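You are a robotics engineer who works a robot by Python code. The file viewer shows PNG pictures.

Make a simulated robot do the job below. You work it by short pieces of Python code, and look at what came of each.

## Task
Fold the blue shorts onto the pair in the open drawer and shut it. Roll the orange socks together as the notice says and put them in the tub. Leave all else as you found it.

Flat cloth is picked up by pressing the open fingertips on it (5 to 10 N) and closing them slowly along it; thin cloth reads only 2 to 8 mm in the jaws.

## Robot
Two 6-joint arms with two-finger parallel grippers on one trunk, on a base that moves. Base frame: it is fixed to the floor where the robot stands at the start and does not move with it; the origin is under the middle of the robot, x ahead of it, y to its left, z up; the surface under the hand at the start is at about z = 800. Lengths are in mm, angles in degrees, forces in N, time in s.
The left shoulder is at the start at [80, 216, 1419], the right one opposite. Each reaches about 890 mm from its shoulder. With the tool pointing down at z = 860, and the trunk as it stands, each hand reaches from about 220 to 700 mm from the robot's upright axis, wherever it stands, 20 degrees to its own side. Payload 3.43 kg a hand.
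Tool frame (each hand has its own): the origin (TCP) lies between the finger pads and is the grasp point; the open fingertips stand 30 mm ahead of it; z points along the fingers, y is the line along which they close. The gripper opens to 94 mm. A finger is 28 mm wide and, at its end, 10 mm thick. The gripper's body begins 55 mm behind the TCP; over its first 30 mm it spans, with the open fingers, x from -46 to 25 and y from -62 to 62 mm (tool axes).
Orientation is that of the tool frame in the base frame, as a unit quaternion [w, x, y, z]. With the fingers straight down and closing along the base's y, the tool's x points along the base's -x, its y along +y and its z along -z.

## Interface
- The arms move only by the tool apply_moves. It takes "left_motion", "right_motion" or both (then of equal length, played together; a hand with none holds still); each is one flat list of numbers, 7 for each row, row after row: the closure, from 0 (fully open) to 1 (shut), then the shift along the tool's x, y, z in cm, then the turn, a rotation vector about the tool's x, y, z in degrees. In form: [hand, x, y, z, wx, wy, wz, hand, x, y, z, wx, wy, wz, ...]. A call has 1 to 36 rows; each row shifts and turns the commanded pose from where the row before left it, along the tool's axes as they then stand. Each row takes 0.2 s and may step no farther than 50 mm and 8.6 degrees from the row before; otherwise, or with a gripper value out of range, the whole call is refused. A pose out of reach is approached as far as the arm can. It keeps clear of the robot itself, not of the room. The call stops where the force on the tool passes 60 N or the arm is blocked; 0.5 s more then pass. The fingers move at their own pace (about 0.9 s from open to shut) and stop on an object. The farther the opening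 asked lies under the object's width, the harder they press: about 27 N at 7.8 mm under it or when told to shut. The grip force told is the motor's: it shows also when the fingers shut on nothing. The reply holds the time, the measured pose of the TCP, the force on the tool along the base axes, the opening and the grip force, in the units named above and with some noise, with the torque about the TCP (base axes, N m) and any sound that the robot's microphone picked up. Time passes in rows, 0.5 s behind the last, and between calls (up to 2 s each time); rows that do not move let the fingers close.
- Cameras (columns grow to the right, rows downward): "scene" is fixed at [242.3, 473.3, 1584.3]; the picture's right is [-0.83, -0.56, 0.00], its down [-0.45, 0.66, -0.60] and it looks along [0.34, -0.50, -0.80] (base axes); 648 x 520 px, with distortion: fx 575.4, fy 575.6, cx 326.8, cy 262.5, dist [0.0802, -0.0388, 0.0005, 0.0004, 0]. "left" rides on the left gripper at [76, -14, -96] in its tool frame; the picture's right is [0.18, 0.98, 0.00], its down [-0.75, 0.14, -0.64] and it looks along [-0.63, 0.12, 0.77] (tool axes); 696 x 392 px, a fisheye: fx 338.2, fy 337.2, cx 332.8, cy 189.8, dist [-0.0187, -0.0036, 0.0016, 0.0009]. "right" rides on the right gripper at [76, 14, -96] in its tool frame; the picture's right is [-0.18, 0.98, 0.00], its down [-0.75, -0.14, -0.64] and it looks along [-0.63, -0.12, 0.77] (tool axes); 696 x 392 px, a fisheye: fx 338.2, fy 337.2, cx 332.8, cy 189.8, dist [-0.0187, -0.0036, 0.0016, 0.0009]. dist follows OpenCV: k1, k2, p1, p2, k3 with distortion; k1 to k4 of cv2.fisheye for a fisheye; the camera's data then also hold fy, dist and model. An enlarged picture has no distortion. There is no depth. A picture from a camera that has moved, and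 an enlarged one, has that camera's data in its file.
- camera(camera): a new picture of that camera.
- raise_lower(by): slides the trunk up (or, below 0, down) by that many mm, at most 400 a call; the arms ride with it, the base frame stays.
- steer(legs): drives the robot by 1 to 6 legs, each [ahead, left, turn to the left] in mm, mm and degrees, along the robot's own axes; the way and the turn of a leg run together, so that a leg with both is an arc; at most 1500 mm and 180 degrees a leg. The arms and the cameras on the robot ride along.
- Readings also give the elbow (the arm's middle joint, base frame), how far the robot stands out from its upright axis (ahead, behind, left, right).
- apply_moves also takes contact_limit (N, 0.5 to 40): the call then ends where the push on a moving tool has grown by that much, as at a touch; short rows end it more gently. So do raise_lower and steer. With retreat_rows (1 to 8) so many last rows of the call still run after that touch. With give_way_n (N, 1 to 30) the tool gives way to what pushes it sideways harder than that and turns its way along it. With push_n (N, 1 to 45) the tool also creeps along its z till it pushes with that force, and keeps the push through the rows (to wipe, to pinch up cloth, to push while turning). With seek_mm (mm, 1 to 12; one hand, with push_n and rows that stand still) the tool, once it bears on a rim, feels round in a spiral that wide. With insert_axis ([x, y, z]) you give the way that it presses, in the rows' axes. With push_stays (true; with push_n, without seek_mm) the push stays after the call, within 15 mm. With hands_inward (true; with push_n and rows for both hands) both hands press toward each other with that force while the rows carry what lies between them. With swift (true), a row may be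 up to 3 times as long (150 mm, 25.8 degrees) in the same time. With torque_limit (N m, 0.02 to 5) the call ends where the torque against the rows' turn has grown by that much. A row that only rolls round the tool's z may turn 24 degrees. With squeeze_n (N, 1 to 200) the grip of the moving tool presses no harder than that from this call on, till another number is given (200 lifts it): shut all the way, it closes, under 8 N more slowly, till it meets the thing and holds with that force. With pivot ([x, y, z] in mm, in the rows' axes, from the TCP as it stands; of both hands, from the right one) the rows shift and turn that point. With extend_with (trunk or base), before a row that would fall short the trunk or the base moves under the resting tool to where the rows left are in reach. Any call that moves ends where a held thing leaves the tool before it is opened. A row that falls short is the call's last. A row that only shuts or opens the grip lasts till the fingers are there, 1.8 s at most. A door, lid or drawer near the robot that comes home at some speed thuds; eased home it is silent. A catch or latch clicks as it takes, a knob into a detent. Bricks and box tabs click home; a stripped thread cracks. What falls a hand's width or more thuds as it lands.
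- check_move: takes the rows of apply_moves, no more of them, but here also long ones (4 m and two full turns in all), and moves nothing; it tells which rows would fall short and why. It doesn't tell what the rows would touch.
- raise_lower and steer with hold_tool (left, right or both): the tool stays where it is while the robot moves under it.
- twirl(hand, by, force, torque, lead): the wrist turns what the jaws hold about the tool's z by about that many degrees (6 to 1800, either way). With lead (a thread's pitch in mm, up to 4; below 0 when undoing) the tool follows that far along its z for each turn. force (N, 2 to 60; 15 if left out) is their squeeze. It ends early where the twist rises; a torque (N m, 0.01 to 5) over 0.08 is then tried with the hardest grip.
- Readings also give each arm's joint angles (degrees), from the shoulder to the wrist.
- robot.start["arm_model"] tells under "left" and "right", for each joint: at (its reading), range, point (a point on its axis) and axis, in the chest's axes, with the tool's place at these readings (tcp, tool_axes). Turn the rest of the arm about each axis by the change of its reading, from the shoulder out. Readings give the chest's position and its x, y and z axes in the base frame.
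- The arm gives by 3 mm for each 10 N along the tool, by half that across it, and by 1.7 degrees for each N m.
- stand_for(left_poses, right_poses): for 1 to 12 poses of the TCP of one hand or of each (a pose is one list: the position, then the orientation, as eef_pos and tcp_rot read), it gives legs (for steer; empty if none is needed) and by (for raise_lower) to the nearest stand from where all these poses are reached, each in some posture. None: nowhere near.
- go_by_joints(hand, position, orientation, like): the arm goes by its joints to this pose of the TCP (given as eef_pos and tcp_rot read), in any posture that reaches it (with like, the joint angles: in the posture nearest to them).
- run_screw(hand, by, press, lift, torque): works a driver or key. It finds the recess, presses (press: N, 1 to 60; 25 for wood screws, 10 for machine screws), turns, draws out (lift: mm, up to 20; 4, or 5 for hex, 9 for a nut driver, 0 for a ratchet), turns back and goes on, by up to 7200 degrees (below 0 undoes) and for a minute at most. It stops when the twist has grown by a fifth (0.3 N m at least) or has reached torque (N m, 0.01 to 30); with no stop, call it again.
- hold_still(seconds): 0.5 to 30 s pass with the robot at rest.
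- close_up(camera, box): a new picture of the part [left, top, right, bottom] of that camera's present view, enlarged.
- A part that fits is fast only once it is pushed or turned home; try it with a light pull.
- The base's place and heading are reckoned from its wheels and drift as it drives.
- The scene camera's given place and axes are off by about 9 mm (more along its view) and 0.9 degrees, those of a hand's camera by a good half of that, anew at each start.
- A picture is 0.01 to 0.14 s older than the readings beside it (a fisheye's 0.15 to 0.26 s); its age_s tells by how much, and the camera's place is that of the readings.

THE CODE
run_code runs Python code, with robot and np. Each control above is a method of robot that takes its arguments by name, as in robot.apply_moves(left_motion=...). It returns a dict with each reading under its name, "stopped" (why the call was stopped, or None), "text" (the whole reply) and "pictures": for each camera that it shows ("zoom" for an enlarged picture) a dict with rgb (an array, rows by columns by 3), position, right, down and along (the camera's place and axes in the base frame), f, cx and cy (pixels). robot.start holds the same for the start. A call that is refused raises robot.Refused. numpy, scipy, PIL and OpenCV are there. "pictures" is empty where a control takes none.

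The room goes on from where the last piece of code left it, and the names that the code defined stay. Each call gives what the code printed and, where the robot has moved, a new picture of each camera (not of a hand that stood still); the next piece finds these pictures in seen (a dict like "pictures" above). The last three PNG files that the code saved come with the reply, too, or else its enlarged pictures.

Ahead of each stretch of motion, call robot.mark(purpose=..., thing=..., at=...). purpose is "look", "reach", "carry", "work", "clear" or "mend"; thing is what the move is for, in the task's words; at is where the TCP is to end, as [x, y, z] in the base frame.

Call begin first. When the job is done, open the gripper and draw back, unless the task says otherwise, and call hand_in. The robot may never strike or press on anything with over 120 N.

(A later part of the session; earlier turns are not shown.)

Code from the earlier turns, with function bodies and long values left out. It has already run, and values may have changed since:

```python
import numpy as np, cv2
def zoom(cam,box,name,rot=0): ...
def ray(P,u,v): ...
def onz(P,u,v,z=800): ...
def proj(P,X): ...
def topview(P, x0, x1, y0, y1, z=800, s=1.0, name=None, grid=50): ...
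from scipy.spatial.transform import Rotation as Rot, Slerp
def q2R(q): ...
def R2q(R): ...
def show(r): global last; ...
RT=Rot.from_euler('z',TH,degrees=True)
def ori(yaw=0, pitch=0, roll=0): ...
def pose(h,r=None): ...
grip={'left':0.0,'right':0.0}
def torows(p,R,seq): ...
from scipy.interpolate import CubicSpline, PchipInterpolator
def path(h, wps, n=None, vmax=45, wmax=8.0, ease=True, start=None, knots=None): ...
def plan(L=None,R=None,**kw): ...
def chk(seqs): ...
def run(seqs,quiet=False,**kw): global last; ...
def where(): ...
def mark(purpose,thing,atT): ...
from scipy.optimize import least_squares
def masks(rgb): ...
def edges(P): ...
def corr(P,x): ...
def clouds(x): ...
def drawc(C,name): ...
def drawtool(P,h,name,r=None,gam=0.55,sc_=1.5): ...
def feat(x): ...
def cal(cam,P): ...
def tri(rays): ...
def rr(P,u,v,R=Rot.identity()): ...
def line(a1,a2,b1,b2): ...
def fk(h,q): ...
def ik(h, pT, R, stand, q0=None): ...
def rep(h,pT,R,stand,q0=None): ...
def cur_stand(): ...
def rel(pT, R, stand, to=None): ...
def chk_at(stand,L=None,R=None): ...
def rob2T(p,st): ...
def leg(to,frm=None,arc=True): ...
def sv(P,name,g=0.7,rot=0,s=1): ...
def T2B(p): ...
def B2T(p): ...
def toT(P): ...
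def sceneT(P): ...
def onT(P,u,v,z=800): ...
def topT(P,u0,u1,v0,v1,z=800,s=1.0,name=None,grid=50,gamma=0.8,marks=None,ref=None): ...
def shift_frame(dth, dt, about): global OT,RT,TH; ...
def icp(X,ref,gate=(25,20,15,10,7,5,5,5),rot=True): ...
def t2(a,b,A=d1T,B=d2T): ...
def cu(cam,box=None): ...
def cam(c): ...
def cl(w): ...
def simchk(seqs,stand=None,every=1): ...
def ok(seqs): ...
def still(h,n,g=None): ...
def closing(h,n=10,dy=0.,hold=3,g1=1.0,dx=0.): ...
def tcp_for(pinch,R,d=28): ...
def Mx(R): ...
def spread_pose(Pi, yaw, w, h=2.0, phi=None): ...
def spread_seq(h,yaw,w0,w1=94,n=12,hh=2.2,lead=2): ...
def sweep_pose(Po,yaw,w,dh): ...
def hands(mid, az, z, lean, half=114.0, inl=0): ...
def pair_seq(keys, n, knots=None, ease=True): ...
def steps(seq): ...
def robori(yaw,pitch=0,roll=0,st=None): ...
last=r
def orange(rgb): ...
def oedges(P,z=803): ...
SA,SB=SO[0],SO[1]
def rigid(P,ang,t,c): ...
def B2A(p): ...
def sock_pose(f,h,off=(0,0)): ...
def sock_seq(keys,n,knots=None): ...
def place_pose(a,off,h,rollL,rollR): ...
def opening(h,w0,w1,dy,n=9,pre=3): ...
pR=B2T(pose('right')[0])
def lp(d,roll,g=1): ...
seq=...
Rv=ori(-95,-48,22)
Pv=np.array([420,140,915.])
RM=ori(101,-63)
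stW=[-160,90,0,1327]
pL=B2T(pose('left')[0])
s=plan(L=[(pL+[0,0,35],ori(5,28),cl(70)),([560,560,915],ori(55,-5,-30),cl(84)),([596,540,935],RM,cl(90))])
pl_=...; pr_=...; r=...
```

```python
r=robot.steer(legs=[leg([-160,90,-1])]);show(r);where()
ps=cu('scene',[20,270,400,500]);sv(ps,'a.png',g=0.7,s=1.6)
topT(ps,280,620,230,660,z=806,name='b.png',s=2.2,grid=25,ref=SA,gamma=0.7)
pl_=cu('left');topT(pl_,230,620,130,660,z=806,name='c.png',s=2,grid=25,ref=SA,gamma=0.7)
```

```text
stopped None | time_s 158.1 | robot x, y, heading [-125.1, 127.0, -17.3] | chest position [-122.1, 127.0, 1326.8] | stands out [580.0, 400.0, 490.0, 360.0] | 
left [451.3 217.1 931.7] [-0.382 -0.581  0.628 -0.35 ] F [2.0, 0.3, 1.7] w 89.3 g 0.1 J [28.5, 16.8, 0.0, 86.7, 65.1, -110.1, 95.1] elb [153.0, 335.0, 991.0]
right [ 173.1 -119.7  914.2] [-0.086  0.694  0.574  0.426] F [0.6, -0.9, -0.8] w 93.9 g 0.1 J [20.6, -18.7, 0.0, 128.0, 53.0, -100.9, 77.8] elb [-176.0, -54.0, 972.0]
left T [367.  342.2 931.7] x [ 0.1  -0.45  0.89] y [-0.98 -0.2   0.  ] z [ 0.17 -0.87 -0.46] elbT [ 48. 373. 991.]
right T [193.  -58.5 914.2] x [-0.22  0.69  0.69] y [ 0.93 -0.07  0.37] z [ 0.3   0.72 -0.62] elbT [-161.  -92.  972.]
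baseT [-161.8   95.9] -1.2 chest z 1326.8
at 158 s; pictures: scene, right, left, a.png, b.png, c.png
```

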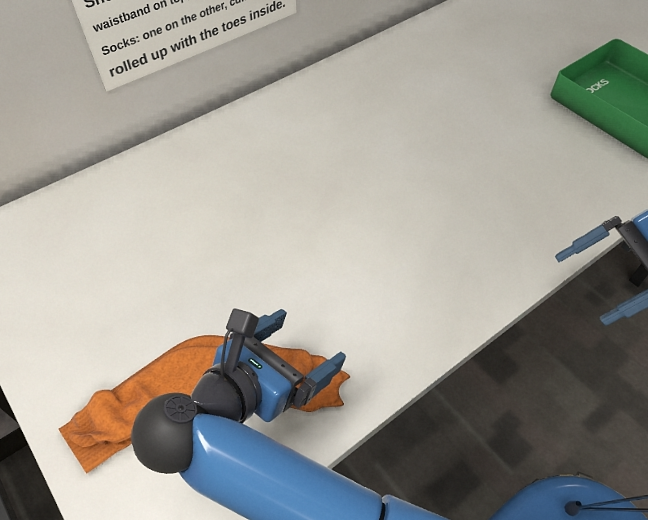

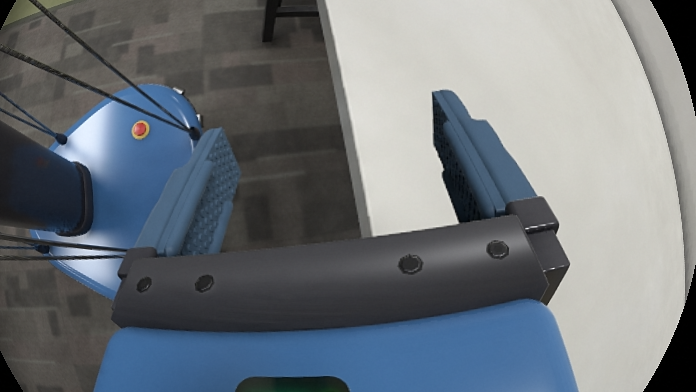

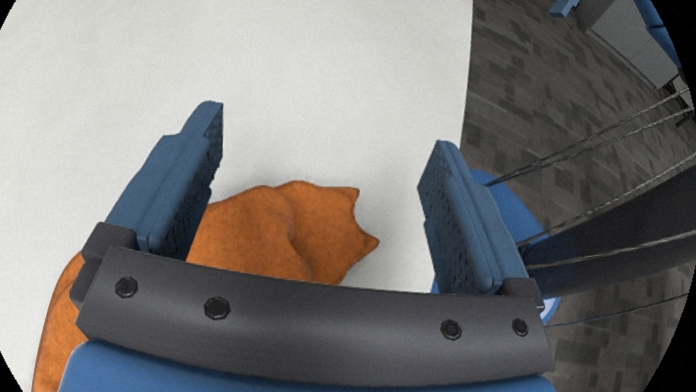

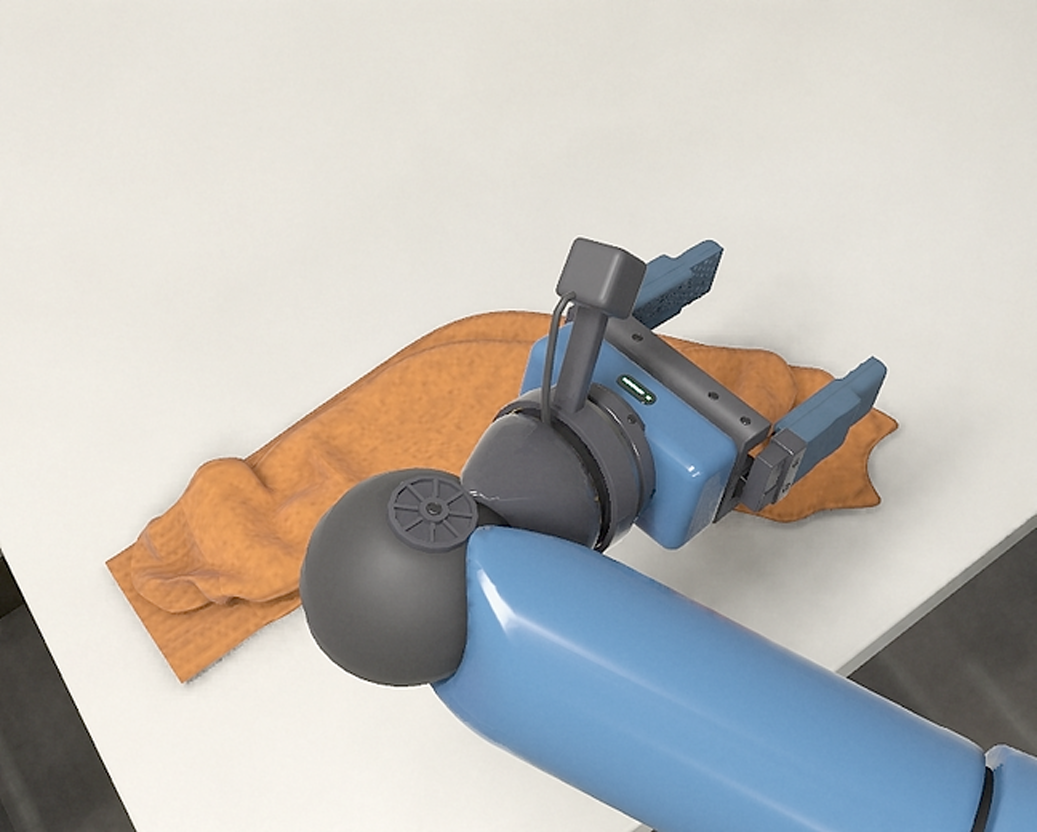

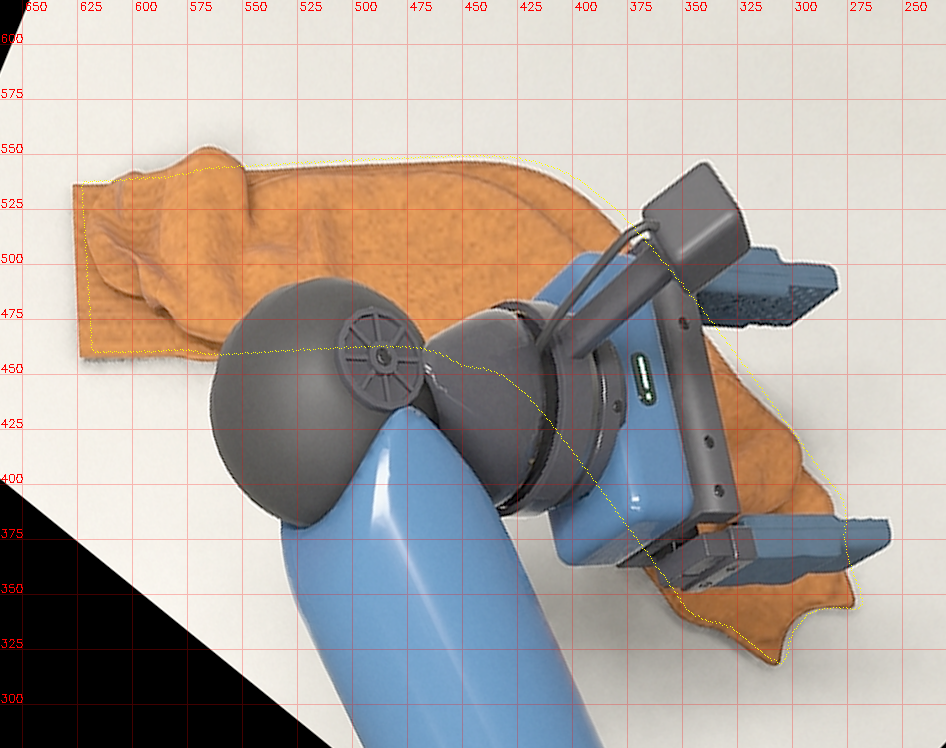

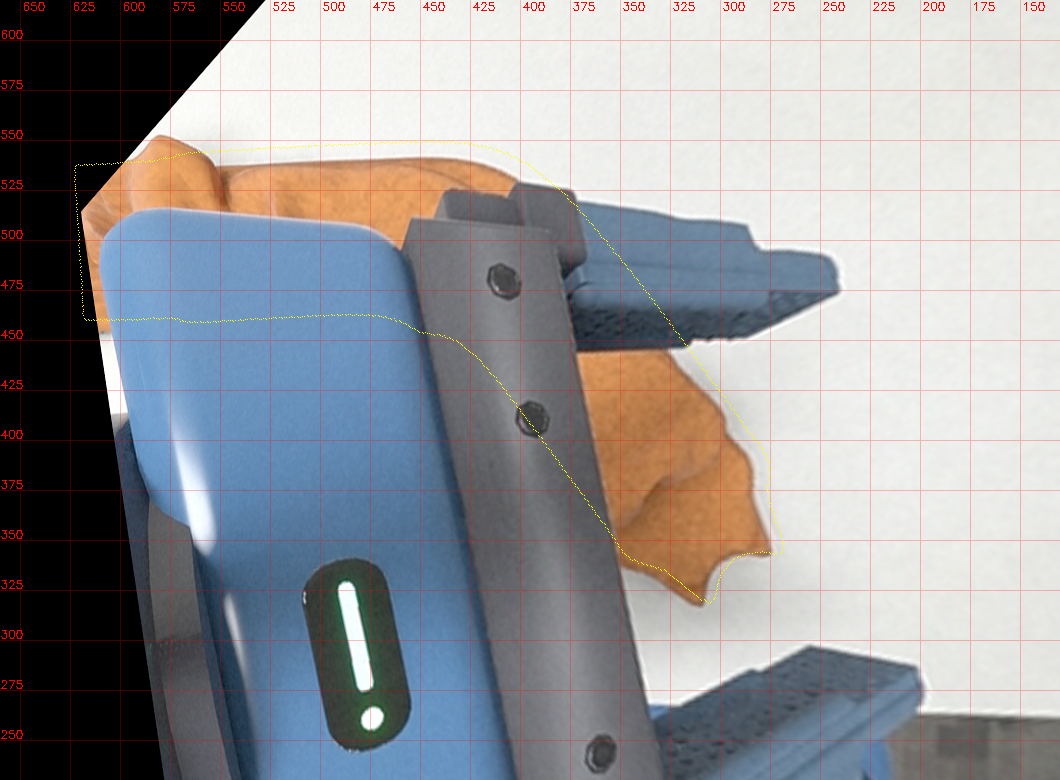

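```python
hM=-69
RM=ori(hM+180,-63)*Rot.from_euler('z',1.7,degrees=True);M=Mx(RM)
corner=np.array([379,330,803.7]);PM=corner-M@[-13,0,30];print(PM)
Rv=ori(-120,-62,15);Pv=np.array([395,60,925.])
rep('right',Pv,Rv,cur_stand(),last['right_joint angles'])
s=plan(L=[(PM+[0,0,45],RM,cl(76)),(PM+[0,0,16],RM,cl(72))],R=[(Pv,Rv,0)])
steps(s);simchk(s)
if ok(s):
    r=run(s)
    pl_=cu('left');p,R=pose('left')
    topT(pl_,280,480,230,430,z=806,name='c.png',s=3.5,grid=25,gamma=0.7,marks=[B2T(p+R.apply([-13,sy*41,30])) for sy in (-1,1)])
    sv(cu('right'),'a.png',g=0.7)
```

```text
[371.17482131 349.30912766 828.89770163]
right err 0.0 q [ -7.   3. 103.  47. -62. 111.] elbowT [ -31. -116.  967.] elbow rob [ 135. -209.] wristT [ 283.  -84. 1018.]
left max step 15.6 2.4
right max step 41.9 4.6
left max err 0.0 qmin [  29.   13.   75.   63. -109.   83.] qmax [ 30.  17.  85.  65. -96.  94.] elbow z min 982
right max err 0.0 qmin [ -7. -17. 103.  47. -98.  81.] qmax [ 17.   3. 126.  53. -62. 111.] elbow z min 963
rows 7 check: every row is in reach
stopped None | time_s 160.0 | robot x, y, heading [-125.5, 126.9, -17.3] | chest position [-124.9, 125.7, 1326.8] | stands out [620.0, 400.0, 500.0, 340.0] | 
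left [455.9 221.7 846.6] [ 0.347  0.619 -0.585  0.392] F [4.0, 1.3, 2.7] w 72.6 g 0.0 J [30.0, 13.1, 0.0, 75.8, 62.8, -96.4, 83.7] elb [131.0, 334.0, 982.0]
right [398.4 -62.7 925.9] [-0.085  0.763  0.381  0.515] F [-2.0, -1.1, -0.7] w 93.9 g 0.0 J [-7.0, 2.6, 0.0, 103.6, 46.5, -62.2, 111.3] elb [-60.0, -114.0, 967.0]
TEXT: left joints allow a turn about the tool's z of: [250.0, -80.0] / right joints allow a turn about the tool's z of: [60.0, -280.0]
left T [370.2 347.9 846.6] x [ 0.13 -0.43  0.89] y [-0.94 -0.35 -0.03] z [ 0.32 -0.83 -0.45] elbT [ 27. 366. 982.]
right T [393.7  58.7 925.9] x [0.04 0.52 0.85] y [ 0.84 -0.48  0.26] z [ 0.55  0.7  -0.45] elbT [ -33. -118.  967.]
baseT [-162.2   95.7] -1.2 chest z 1326.8
at 160 s; pictures: scene, right, left, c.png, a.png
```

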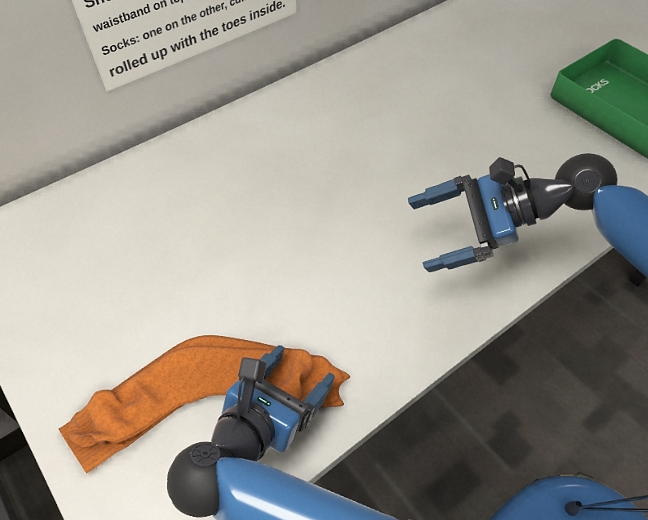

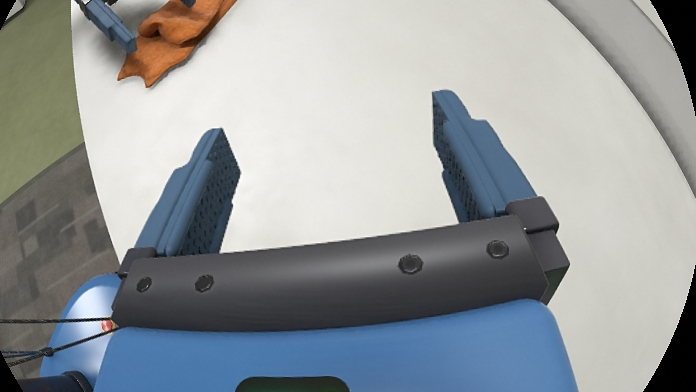

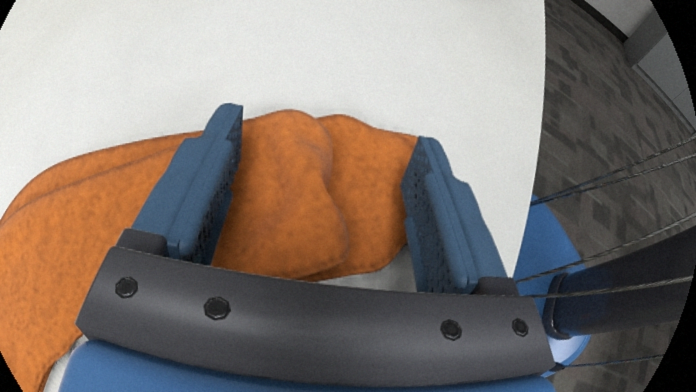

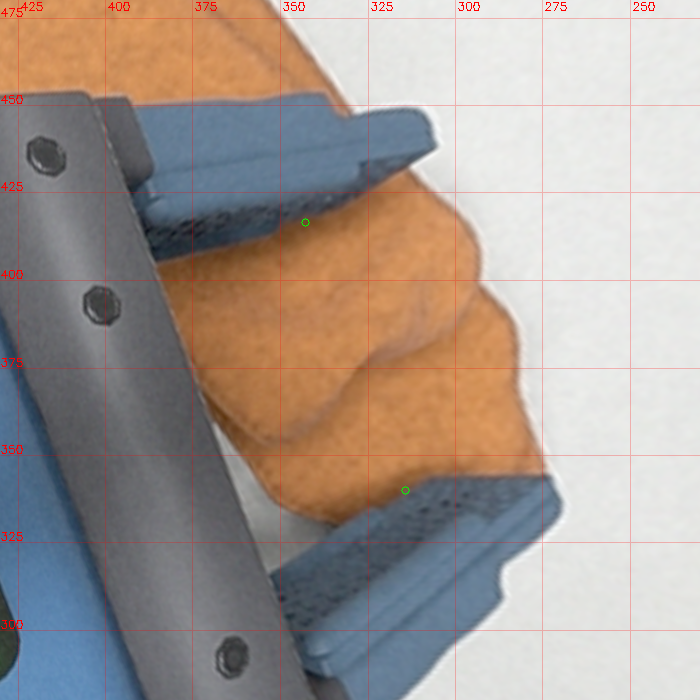

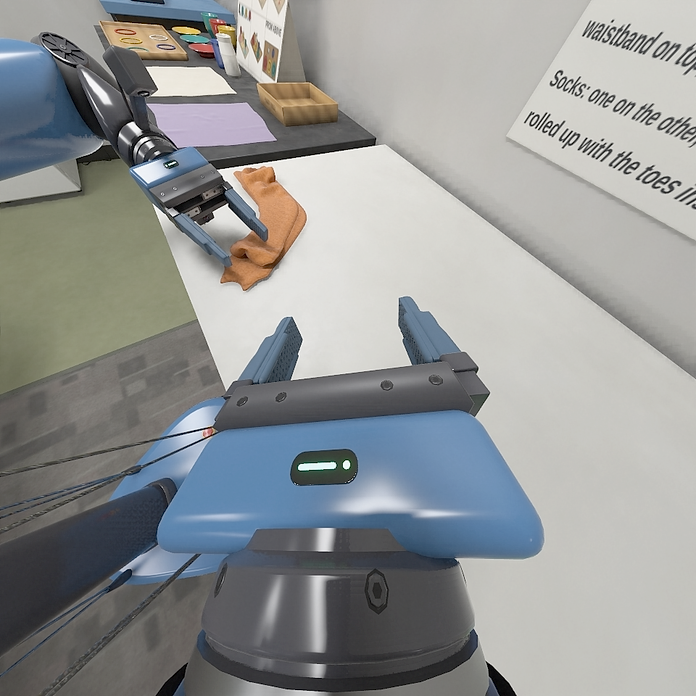

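```python
PM2=PM+[3,1.5,0]
s=plan(L=[(PM2+[0,0,2.5],RM,cl(72))],n=2);r=run(s,quiet=True);where()
down=[float(x) for x in Mx(pose('left')[1]).T@[0,0,-1]];print(down)
mark('work','orange socks, pinch both toes',PM2)
try:
    r=robot.apply_moves(left_motion=still('left',6),push_n=8,insert_axis=down);show(r);where()
except robot.Refused as e: print('refused',e)
sv(cu('right',[90,0,250,100]),'a.png',g=0.7)
```

```text
left T [373.7 351.5 831.3] x [ 0.14 -0.44  0.89] y [-0.94 -0.34 -0.02] z [ 0.32 -0.83 -0.46] elbT [ 34. 370. 985.]
right T [393.5  58.5 925.9] x [0.04 0.52 0.85] y [ 0.84 -0.48  0.26] z [ 0.55  0.7  -0.45] elbT [ -33. -117.  967.]
baseT [-162.2   95.6] -1.2 chest z 1326.8
[-0.8894705456233667, 0.02322891527689408, 0.4564017593782143]
stopped None | time_s 162.1 | robot x, y, heading [-125.5, 126.8, -17.3] | chest position [-125.7, 125.6, 1326.8] | stands out [620.0, 400.0, 500.0, 340.0] | 
left [459.9 224.1 829. ] [ 0.348  0.62  -0.585  0.39 ] F [2.9, 0.7, 7.5] w 72.2 g 0.0 J [30.1, 14.7, 0.0, 70.5, 62.3, -95.0, 80.4] elb [140.0, 336.0, 986.0]
right [397.6 -62.9 926.1] [-0.084  0.763  0.381  0.516] F [-1.1, -1.5, -0.7] w 93.9 g 0.0 J [-7.0, 2.6, 0.0, 103.6, 46.5, -62.2, 111.3] elb [-60.0, -113.0, 967.0]
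TEXT: left joints allow a turn about the tool's z of: [250.0, -90.0]
left T [373.4 351.3 829. ] x [ 0.14 -0.43  0.89] y [-0.94 -0.35 -0.02] z [ 0.32 -0.83 -0.45] elbT [ 35. 370. 986.]
right T [393.   58.2 926.1] x [0.03 0.52 0.85] y [ 0.83 -0.48  0.26] z [ 0.55  0.7  -0.45] elbT [ -33. -117.  967.]
baseT [-162.2   95.6] -1.2 chest z 1326.8
at 162 s; pictures: scene, left, a.png
```

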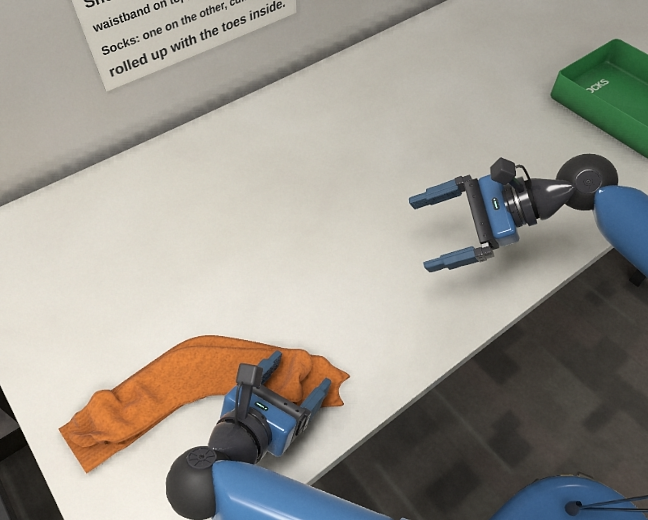

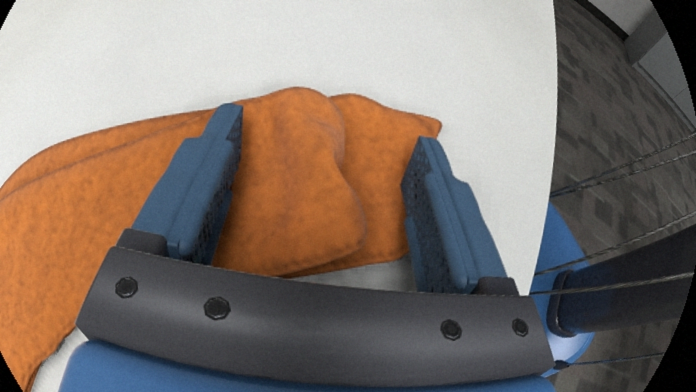

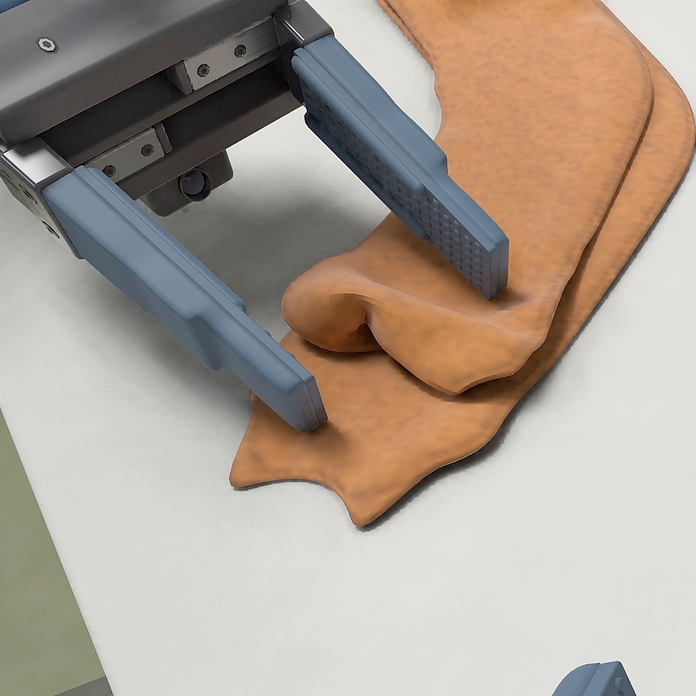

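```python
r=robot.apply_moves(left_motion=still('left',2)+closing('left',n=14),push_n=8,insert_axis=down); grip['left']=1.0; show(r)
where()
P=cu('right',[70,0,270,112]); sv(P,'a.png')
P2=cu('left',[150,100,550,392]); sv(P2,'b.png')
```

```text
stopped None | time_s 174.1 | robot x, y, heading [-125.5, 126.8, -17.3] | chest position [-125.5, 125.6, 1326.8] | stands out [620.0, 400.0, 500.0, 340.0] | 
left [460.8 224.2 829.4] [ 0.348  0.619 -0.587  0.389] F [4.3, 1.7, 8.3] w 8.4 g 12.3 J [30.1, 14.8, 0.0, 70.4, 62.3, -95.0, 80.3] elb [140.0, 336.0, 986.0]
right [397.7 -62.8 926.2] [-0.084  0.763  0.381  0.516] F [-0.7, 0.3, -1.0] w 93.9 g 0.0 J [-7.0, 2.6, 0.0, 103.6, 46.5, -62.2, 111.3] elb [-60.0, -113.0, 967.0]
TEXT: left joints allow a turn about the tool's z of: [250.0, -90.0]
left T [374.2 351.6 829.4] x [ 0.13 -0.44  0.89] y [-0.94 -0.34 -0.03] z [ 0.32 -0.83 -0.46] elbT [ 35. 370. 986.]
right T [393.1  58.4 926.2] x [0.03 0.52 0.85] y [ 0.83 -0.48  0.26] z [ 0.55  0.7  -0.45] elbT [ -33. -117.  967.]
baseT [-162.2   95.6] -1.2 chest z 1326.8
at 174 s; pictures: scene, left, a.png, b.png
```

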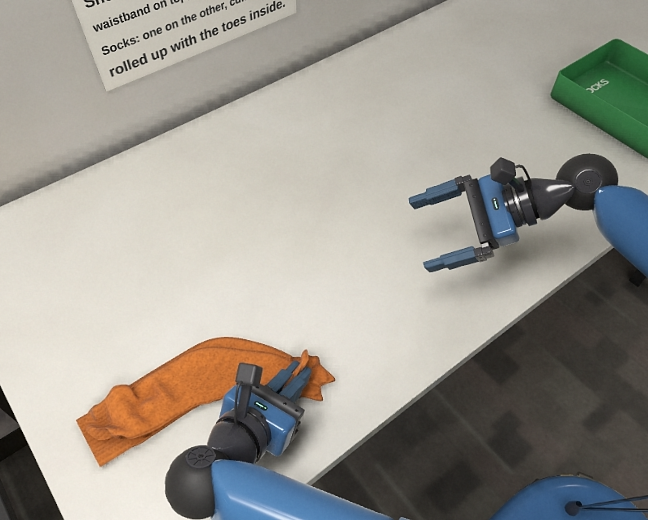

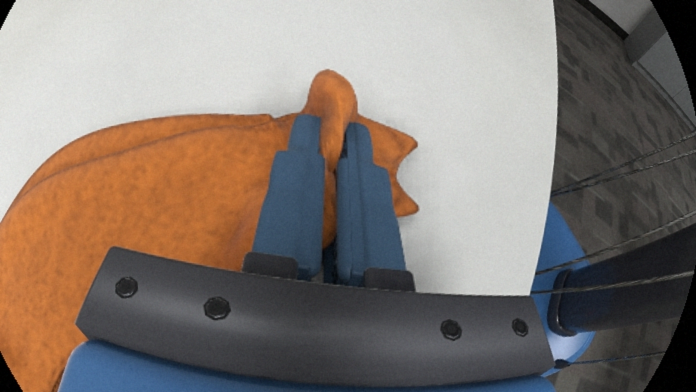

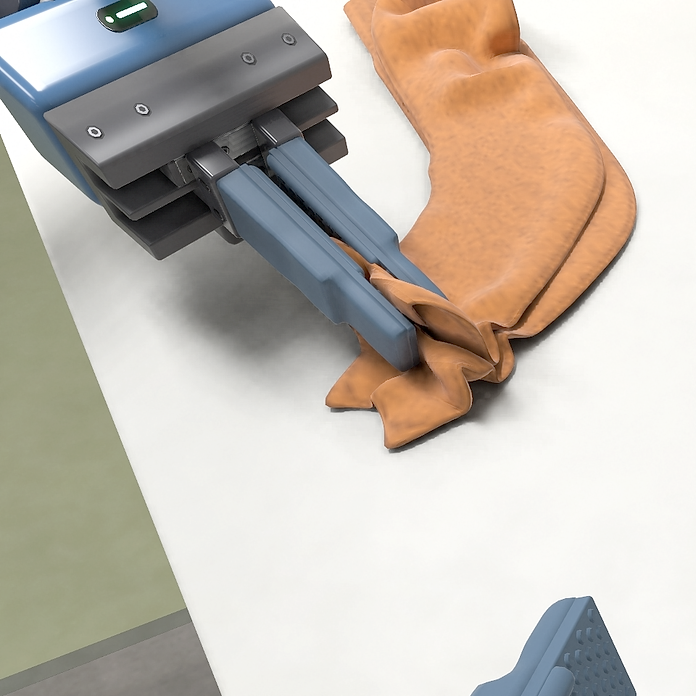

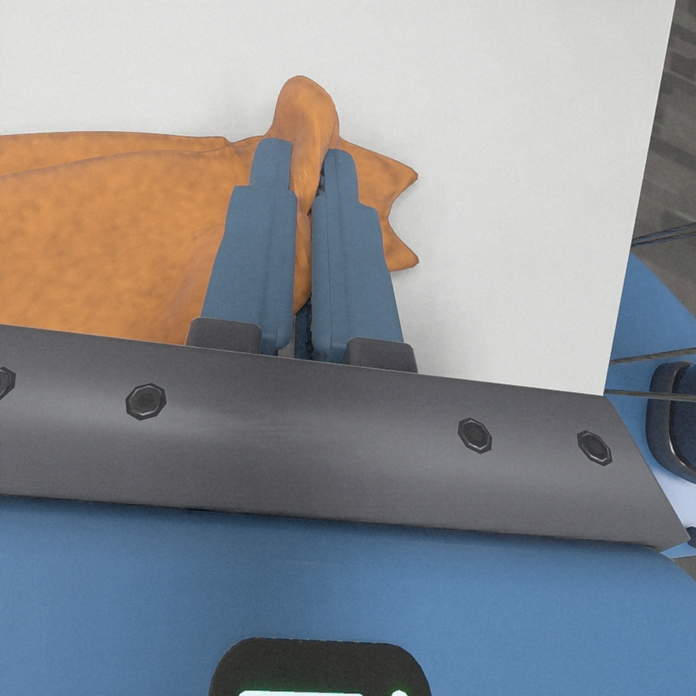

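```python
def pose_from(h,pT,q5,q6,q7,stand,q0):
    # solve J1,J2,J4 for the TCP place with given wrist joints
    Rb=Rot.from_euler('z',stand[2],degrees=True);o=np.array([stand[0],stand[1],stand[3]])
    p=Rb.inv().apply(np.array(pT,float)-o)
    def full(y): return np.array([y[0],y[1],0,y[2],q5,q6,q7],float)
    r=least_squares(lambda y:fk(h,full(y))[0]-p,np.array(q0,float)[[0,1,3]])
    q=full(r.x);pp,M,pts=fk(h,q)
    R=RT*Rb*Rot.from_matrix(M)
    return q,R,float(np.linalg.norm(r.fun)),Rb.apply(pts)+o
def desc(R):
    M=Mx(R);z=M[:,2];hd=np.degrees(np.arctan2(z[1],z[0]));inc=np.degrees(np.arcsin(-z[2]))
    up=np.array([0,0,1.])-z[2]*z;up/=np.linalg.norm(up);rt=np.cross(z,up)
    return hd,inc,np.degrees(np.arctan2(M[:,0]@rt,M[:,0]@up))%360
st=cur_stand();q=np.array(last['left_joint angles'])
q_,R_,e,W=pose_from('left',B2T(pose('left')[0]),q[4],q[5],q[6],st,q);print(np.round(q_,1),desc(R_),desc(pose('left')[1]))
for pT,w in [((385,352,875),(66,-85,80)),((410,350,920),(68,-60,80)),((440,345,950),(60,-30,80)),((460,345,955),(30,-14,80)),((470,345,955),(-30,-12,80)),((475,350,955),(-90,-10,80)),((480,355,955),(-130,8,80)),((485,360,955),(-160,22,80))]:
    q,R,e,W=pose_from('left',pT,*w,st,q);print(pT,np.round(q),'e %.1f'%e,'hd,inc,roll',np.round(desc(R)),'elb',np.round(W[3]),'wr',np.round(W[5]))
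P=cam('scene')
print([np.round(onT(P,*p)) for p in [(0,206),(200,115),(440,0)]])
topT(P,230,700,200,700,s=1.4,name='a.png')
```

```text
[ 30.   14.9   0.   70.2  62.3 -95.   80.3] (np.float64(-69.3493738089498), np.float64(26.988504653876827), np.float64(1.6152134242754634)) (np.float64(-69.21177356573853), np.float64(27.08001943802088), np.float64(1.664206420146682))
(385, 352, 875) [ 30.   7.   0.  86.  66. -85.  80.] e 0.0 hd,inc,roll [-54.  23.  16.] elb [ -5. 350. 972.] wr [274. 504. 957.]
(410, 350, 920) [ 26.  -1.   0.  99.  68. -60.  80.] e 0.0 hd,inc,roll [-32.  15.  28.] elb [-50. 322. 964.] wr [241. 454. 972.]
(440, 345, 950) [ 15.  -4.   0. 103.  60. -30.  80.] e 0.0 hd,inc,roll [-12.   7.  40.] elb [-69. 312. 963.] wr [241. 388. 974.]
(460, 345, 955) [  8.  -3.   0. 101.  30. -14.  80.] e 0.0 hd,inc,roll [-1.  4. 70.] elb [-62. 311. 963.] wr [256. 347. 970.]
(470, 345, 955) [  3.  -2.   0.  99. -30. -12.  80.] e 0.0 hd,inc,roll [  7.   3. 130.] elb [-52. 310. 964.] wr [267. 318. 967.]
(475, 350, 955) [  2.  -1.   0.  94. -90. -10.  80.] e 0.0 hd,inc,roll [ 11.  -3. 189.] elb [-45. 310. 964.] wr [274. 313. 944.]
(480, 355, 955) [   8.   -0.    0.   95. -130.    8.   80.] e 0.0 hd,inc,roll [  1.   0. 230.] elb [-42. 314. 964.] wr [275. 352. 956.]
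(485, 360, 955) [   9.    1.    0.  100. -160.   22.   80.] e 0.0 hd,inc,roll [  0.  10. 260.] elb [-33. 316. 966.] wr [283. 359. 990.]
[array([981., 537., 800.]), array([975., 134., 800.]), array([ 969., -552.,  800.])]
at 174 s; pictures: a.png
```

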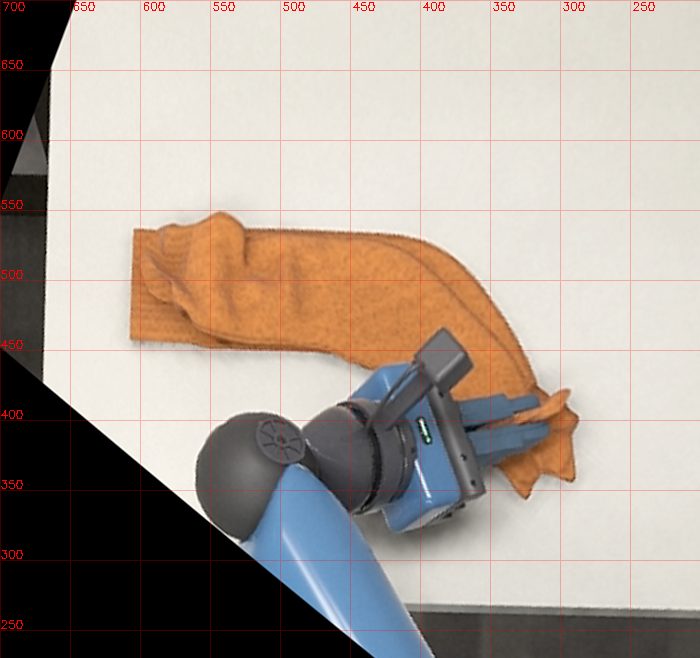

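```python
P=cu('scene',[60,360,190,480]); sv(P,'a.png')
P=cu('right',[70,0,200,60]); sv(P,'b.png')
```

```text
at 174 s; pictures: a.png, b.png
```

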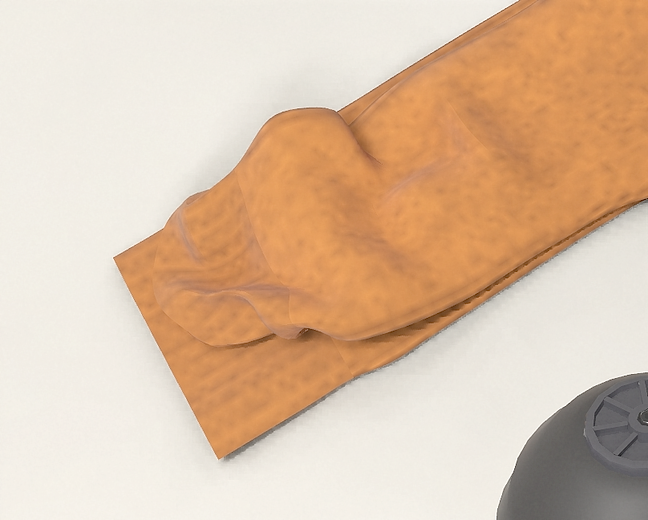

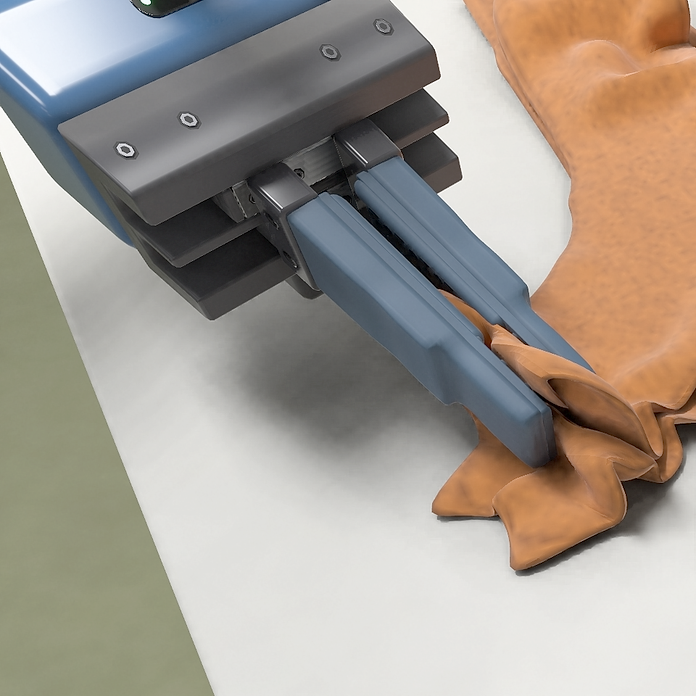

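```python
def jpath(h,keys,n,g=None,ease=True):
    # keys: list of (pT,(q5,q6,q7)); smooth curve from the present pose
    st=cur_stand();q=np.array(last[h+'_joint angles']);p0,R0=pose(h)
    K=np.array([np.r_[B2T(p0),q[4:7]]]+[np.r_[k[0],k[1]] for k in keys])
    d=np.diff(K,axis=0);L=np.maximum(np.linalg.norm(d[:,:3],axis=1)/4.,np.linalg.norm(d[:,3:],axis=1))
    t=np.r_[0,np.cumsum(L)];f=PchipInterpolator(t,K)
    v=np.minimum(1,np.minimum((np.arange(n)+0.8)/2.0,(n-np.arange(n)-0.2)/2.0)) if ease else np.ones(n)
    s=np.cumsum(v)/v.sum()*t[-1];seq=[];Q=[]
    _,Rm,_,_=pose_from(h,K[0,:3],*K[0,3:],st,q);dR=Rm.inv()*R0
    for x in f(np.clip(s,0,t[-1])):
        q,R,e,W=pose_from(h,x[:3],*x[3:],st,q);assert e<0.5,(x,e)
        seq.append((T2B(x[:3]),R*dR,grip[h] if g is None else g));Q.append(q)
    return {h:seq},np.array(Q)
seq,Q=jpath('left',[((380,352,865),(64,-88,80)),((402,352,910),(67,-68,80))],9)
steps(seq);print(np.round(Q[-1]),desc(seq['left'][-1][1]))
if ok(seq):
    mark('work','orange socks, lift the toes to roll them in',(402,352,910))
    run(seq)
    P=cu('right',[40,0,280,135]); sv(P,'a.png')
    P=cu('scene',[200,280,380,440]); sv(P,'b.png')
```

```text
left max step 14.8 5.3
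[ 28.   1.   0.  97.  67. -68.  80.] (np.float64(-37.20198809481818), np.float64(17.875540973177888), np.float64(26.764984272752464))
rows 9 check: every row is in reach
stopped None | time_s 176.3 | robot x, y, heading [-125.5, 126.8, -17.3] | chest position [-125.0, 125.6, 1326.8] | stands out [620.0, 400.0, 450.0, 340.0] | 
left [487.4 217.  908.5] [ 0.134  0.621 -0.52   0.571] F [1.9, 1.5, 0.0] w 8.0 g 11.0 J [27.6, 0.7, 0.0, 97.3, 66.7, -67.9, 80.2] elb [56.0, 315.0, 965.0]
right [398.  -62.9 926. ] [-0.084  0.763  0.381  0.515] F [-0.2, 0.5, -1.2] w 93.9 g 0.1 J [-7.0, 2.6, 0.0, 103.6, 46.5, -62.2, 111.3] elb [-60.0, -113.0, 967.0]
TEXT: left joints allow a turn about the tool's z of: [250.0, -90.0]
left T [401.8 352.1 908.5] x [-0.05 -0.53  0.85] y [-0.65 -0.63 -0.43] z [ 0.76 -0.57 -0.31] elbT [-40. 327. 965.]
right T [393.4  58.4 926. ] x [0.03 0.53 0.85] y [ 0.83 -0.48  0.26] z [ 0.55  0.7  -0.46] elbT [ -33. -117.  967.]
baseT [-162.2   95.6] -1.2 chest z 1326.8
at 177 s; pictures: scene, left, a.png, b.png
```

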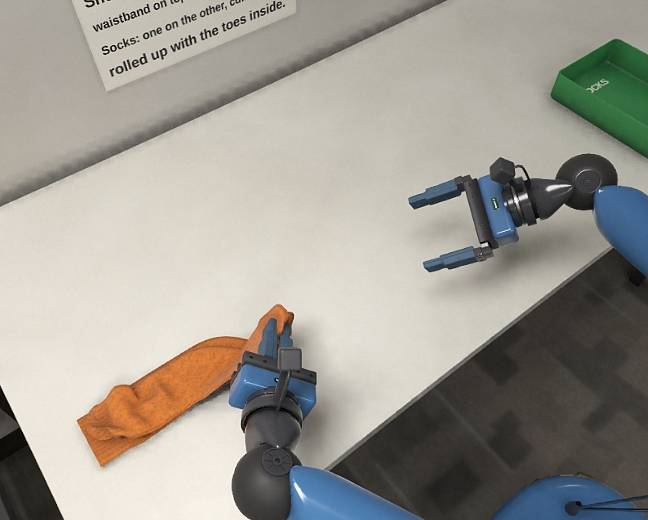

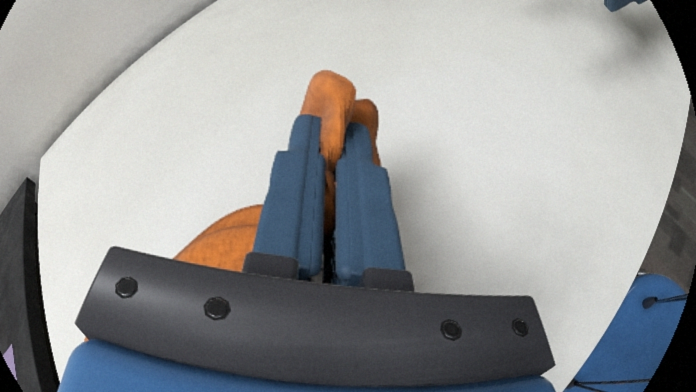

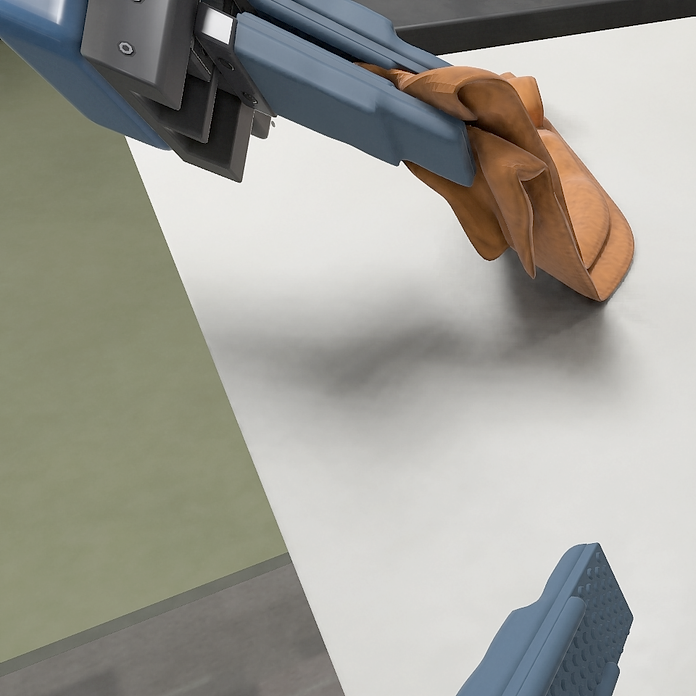

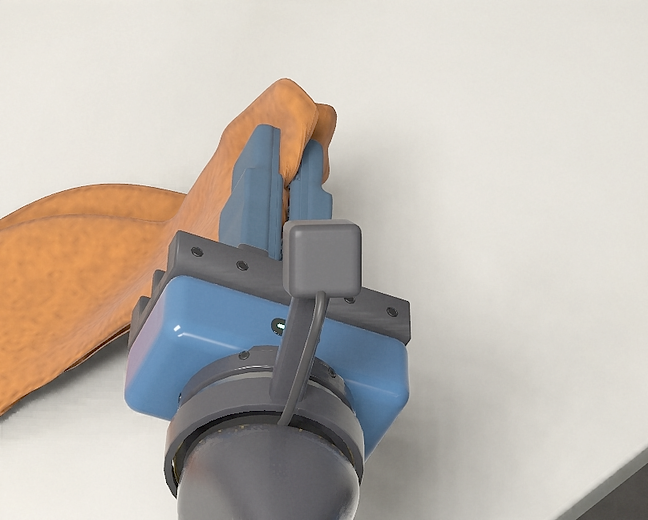

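```python
seq,Q=jpath('left',[((450,348,940),(66,-38,80)),((485,345,950),(45,-14,80)),((490,348,950),(0,-9,80)),((490,352,948),(-50,-9,80))],22)
steps(seq);print(np.round(Q[::3]),np.round([desc(s[1]) for s in seq['left'][::3]]))
if ok(seq):
    mark('work','orange socks, roll up from the toes',(490,352,948))
    run(seq)
    P=cu('right',[60,0,300,135]); sv(P,'a.png')
    P=cu('scene',[140,240,340,420]); sv(P,'b.png')
```

```text
left max step 15.3 8.1
[[ 27.   0.   0.  98.  67. -65.  80.]
 [ 19.  -1.   0.  99.  66. -42.  80.]
 [ 12.  -0.   0.  97.  57. -22.  80.]
 [  8.   1.   0.  95.  37. -12.  80.]
 [  6.   1.   0.  95.  14.  -9.  80.]
 [  5.   1.   0.  95. -10.  -9.  80.]
 [  4.   1.   0.  94. -32.  -9.  80.]
 [  3.   1.   0.  93. -50.  -9.  80.]] [[-35.  17.  28.]
 [-20.  10.  33.]
 [ -7.   5.  44.]
 [ -1.   4.  63.]
 [  2.   3.  86.]
 [  5.   3. 110.]
 [  7.   2. 132.]
 [  9.   1. 150.]]
rows 22 check: every row is in reach
stopped None | time_s 181.4 | robot x, y, heading [-125.5, 126.8, -17.3] | chest position [-124.8, 125.6, 1326.8] | stands out [680.0, 400.0, 370.0, 340.0] | 
left [572.1 191.5 948.5] [ 0.664 -0.14   0.699 -0.226] F [-0.4, 2.7, 1.0] w 7.6 g 10.3 J [3.0, 1.3, 0.0, 93.0, -52.7, -8.6, 82.7] elb [59.0, 297.0, 965.0]
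right [398.2 -62.9 925.9] [-0.084  0.763  0.381  0.515] F [-1.2, 1.7, -0.8] w 93.9 g 0.1 J [-7.0, 2.6, 0.0, 103.6, 46.5, -62.2, 111.3] elb [-60.0, -113.0, 967.0]
TEXT: left joints allow a turn about the tool's z of: [260.0, -90.0]
left T [490.2 351.  948.5] x [ 0.06 -0.5  -0.86] y [-0.14  0.85 -0.5 ] z [ 0.99  0.15 -0.02] elbT [-32. 310. 965.]
right T [393.6  58.4 925.9] x [0.03 0.53 0.85] y [ 0.83 -0.48  0.26] z [ 0.55  0.7  -0.46] elbT [ -33. -117.  967.]
baseT [-162.2   95.6] -1.2 chest z 1326.8
at 182 s; pictures: scene, left, a.png, b.png
```

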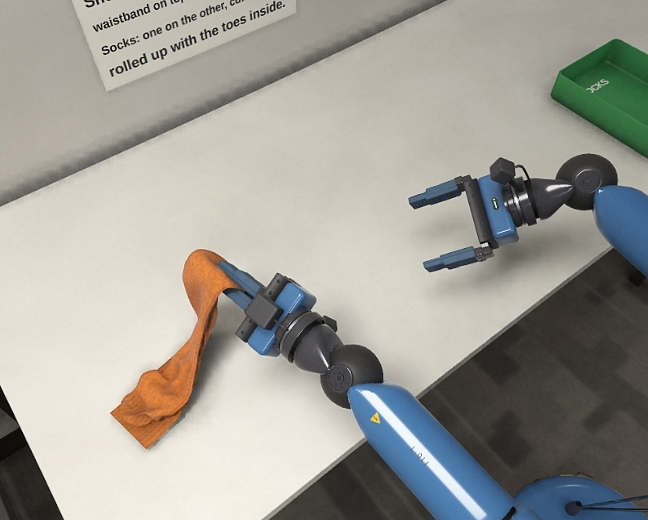

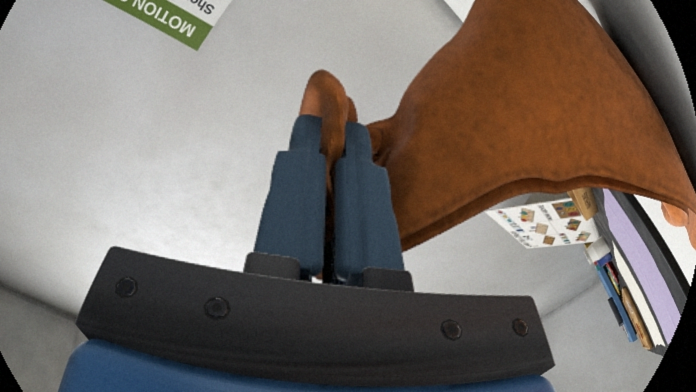

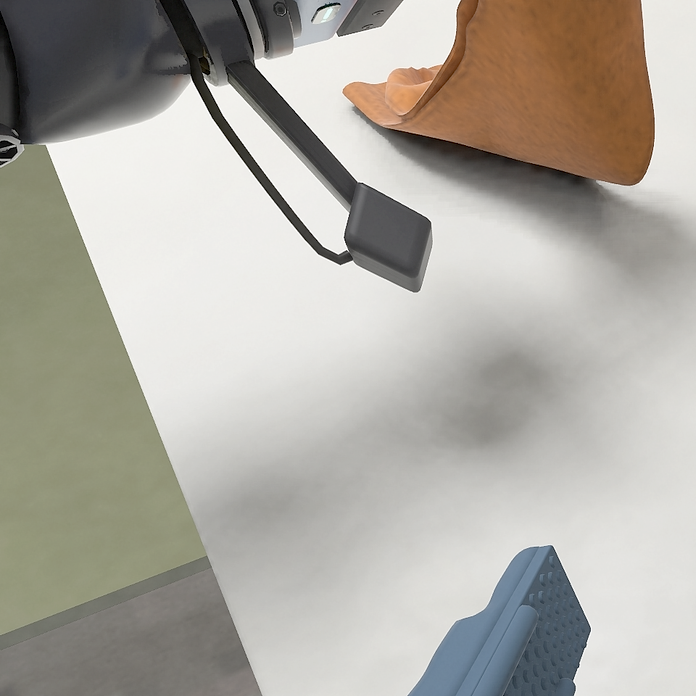

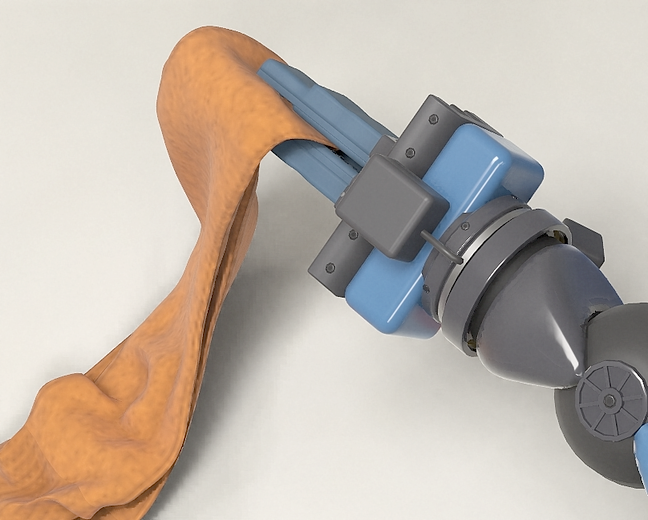

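```python
Pl=cam('left'); sv(Pl,'a.png',g=0.55,s=1.6)
Ps=cu('scene',[90,230,330,460]); sv(Ps,'b.png')
Pr=cam('right'); sv(Pr,'c.png',s=1.6)
```

```text
at 182 s; pictures: a.png, b.png, c.png
```

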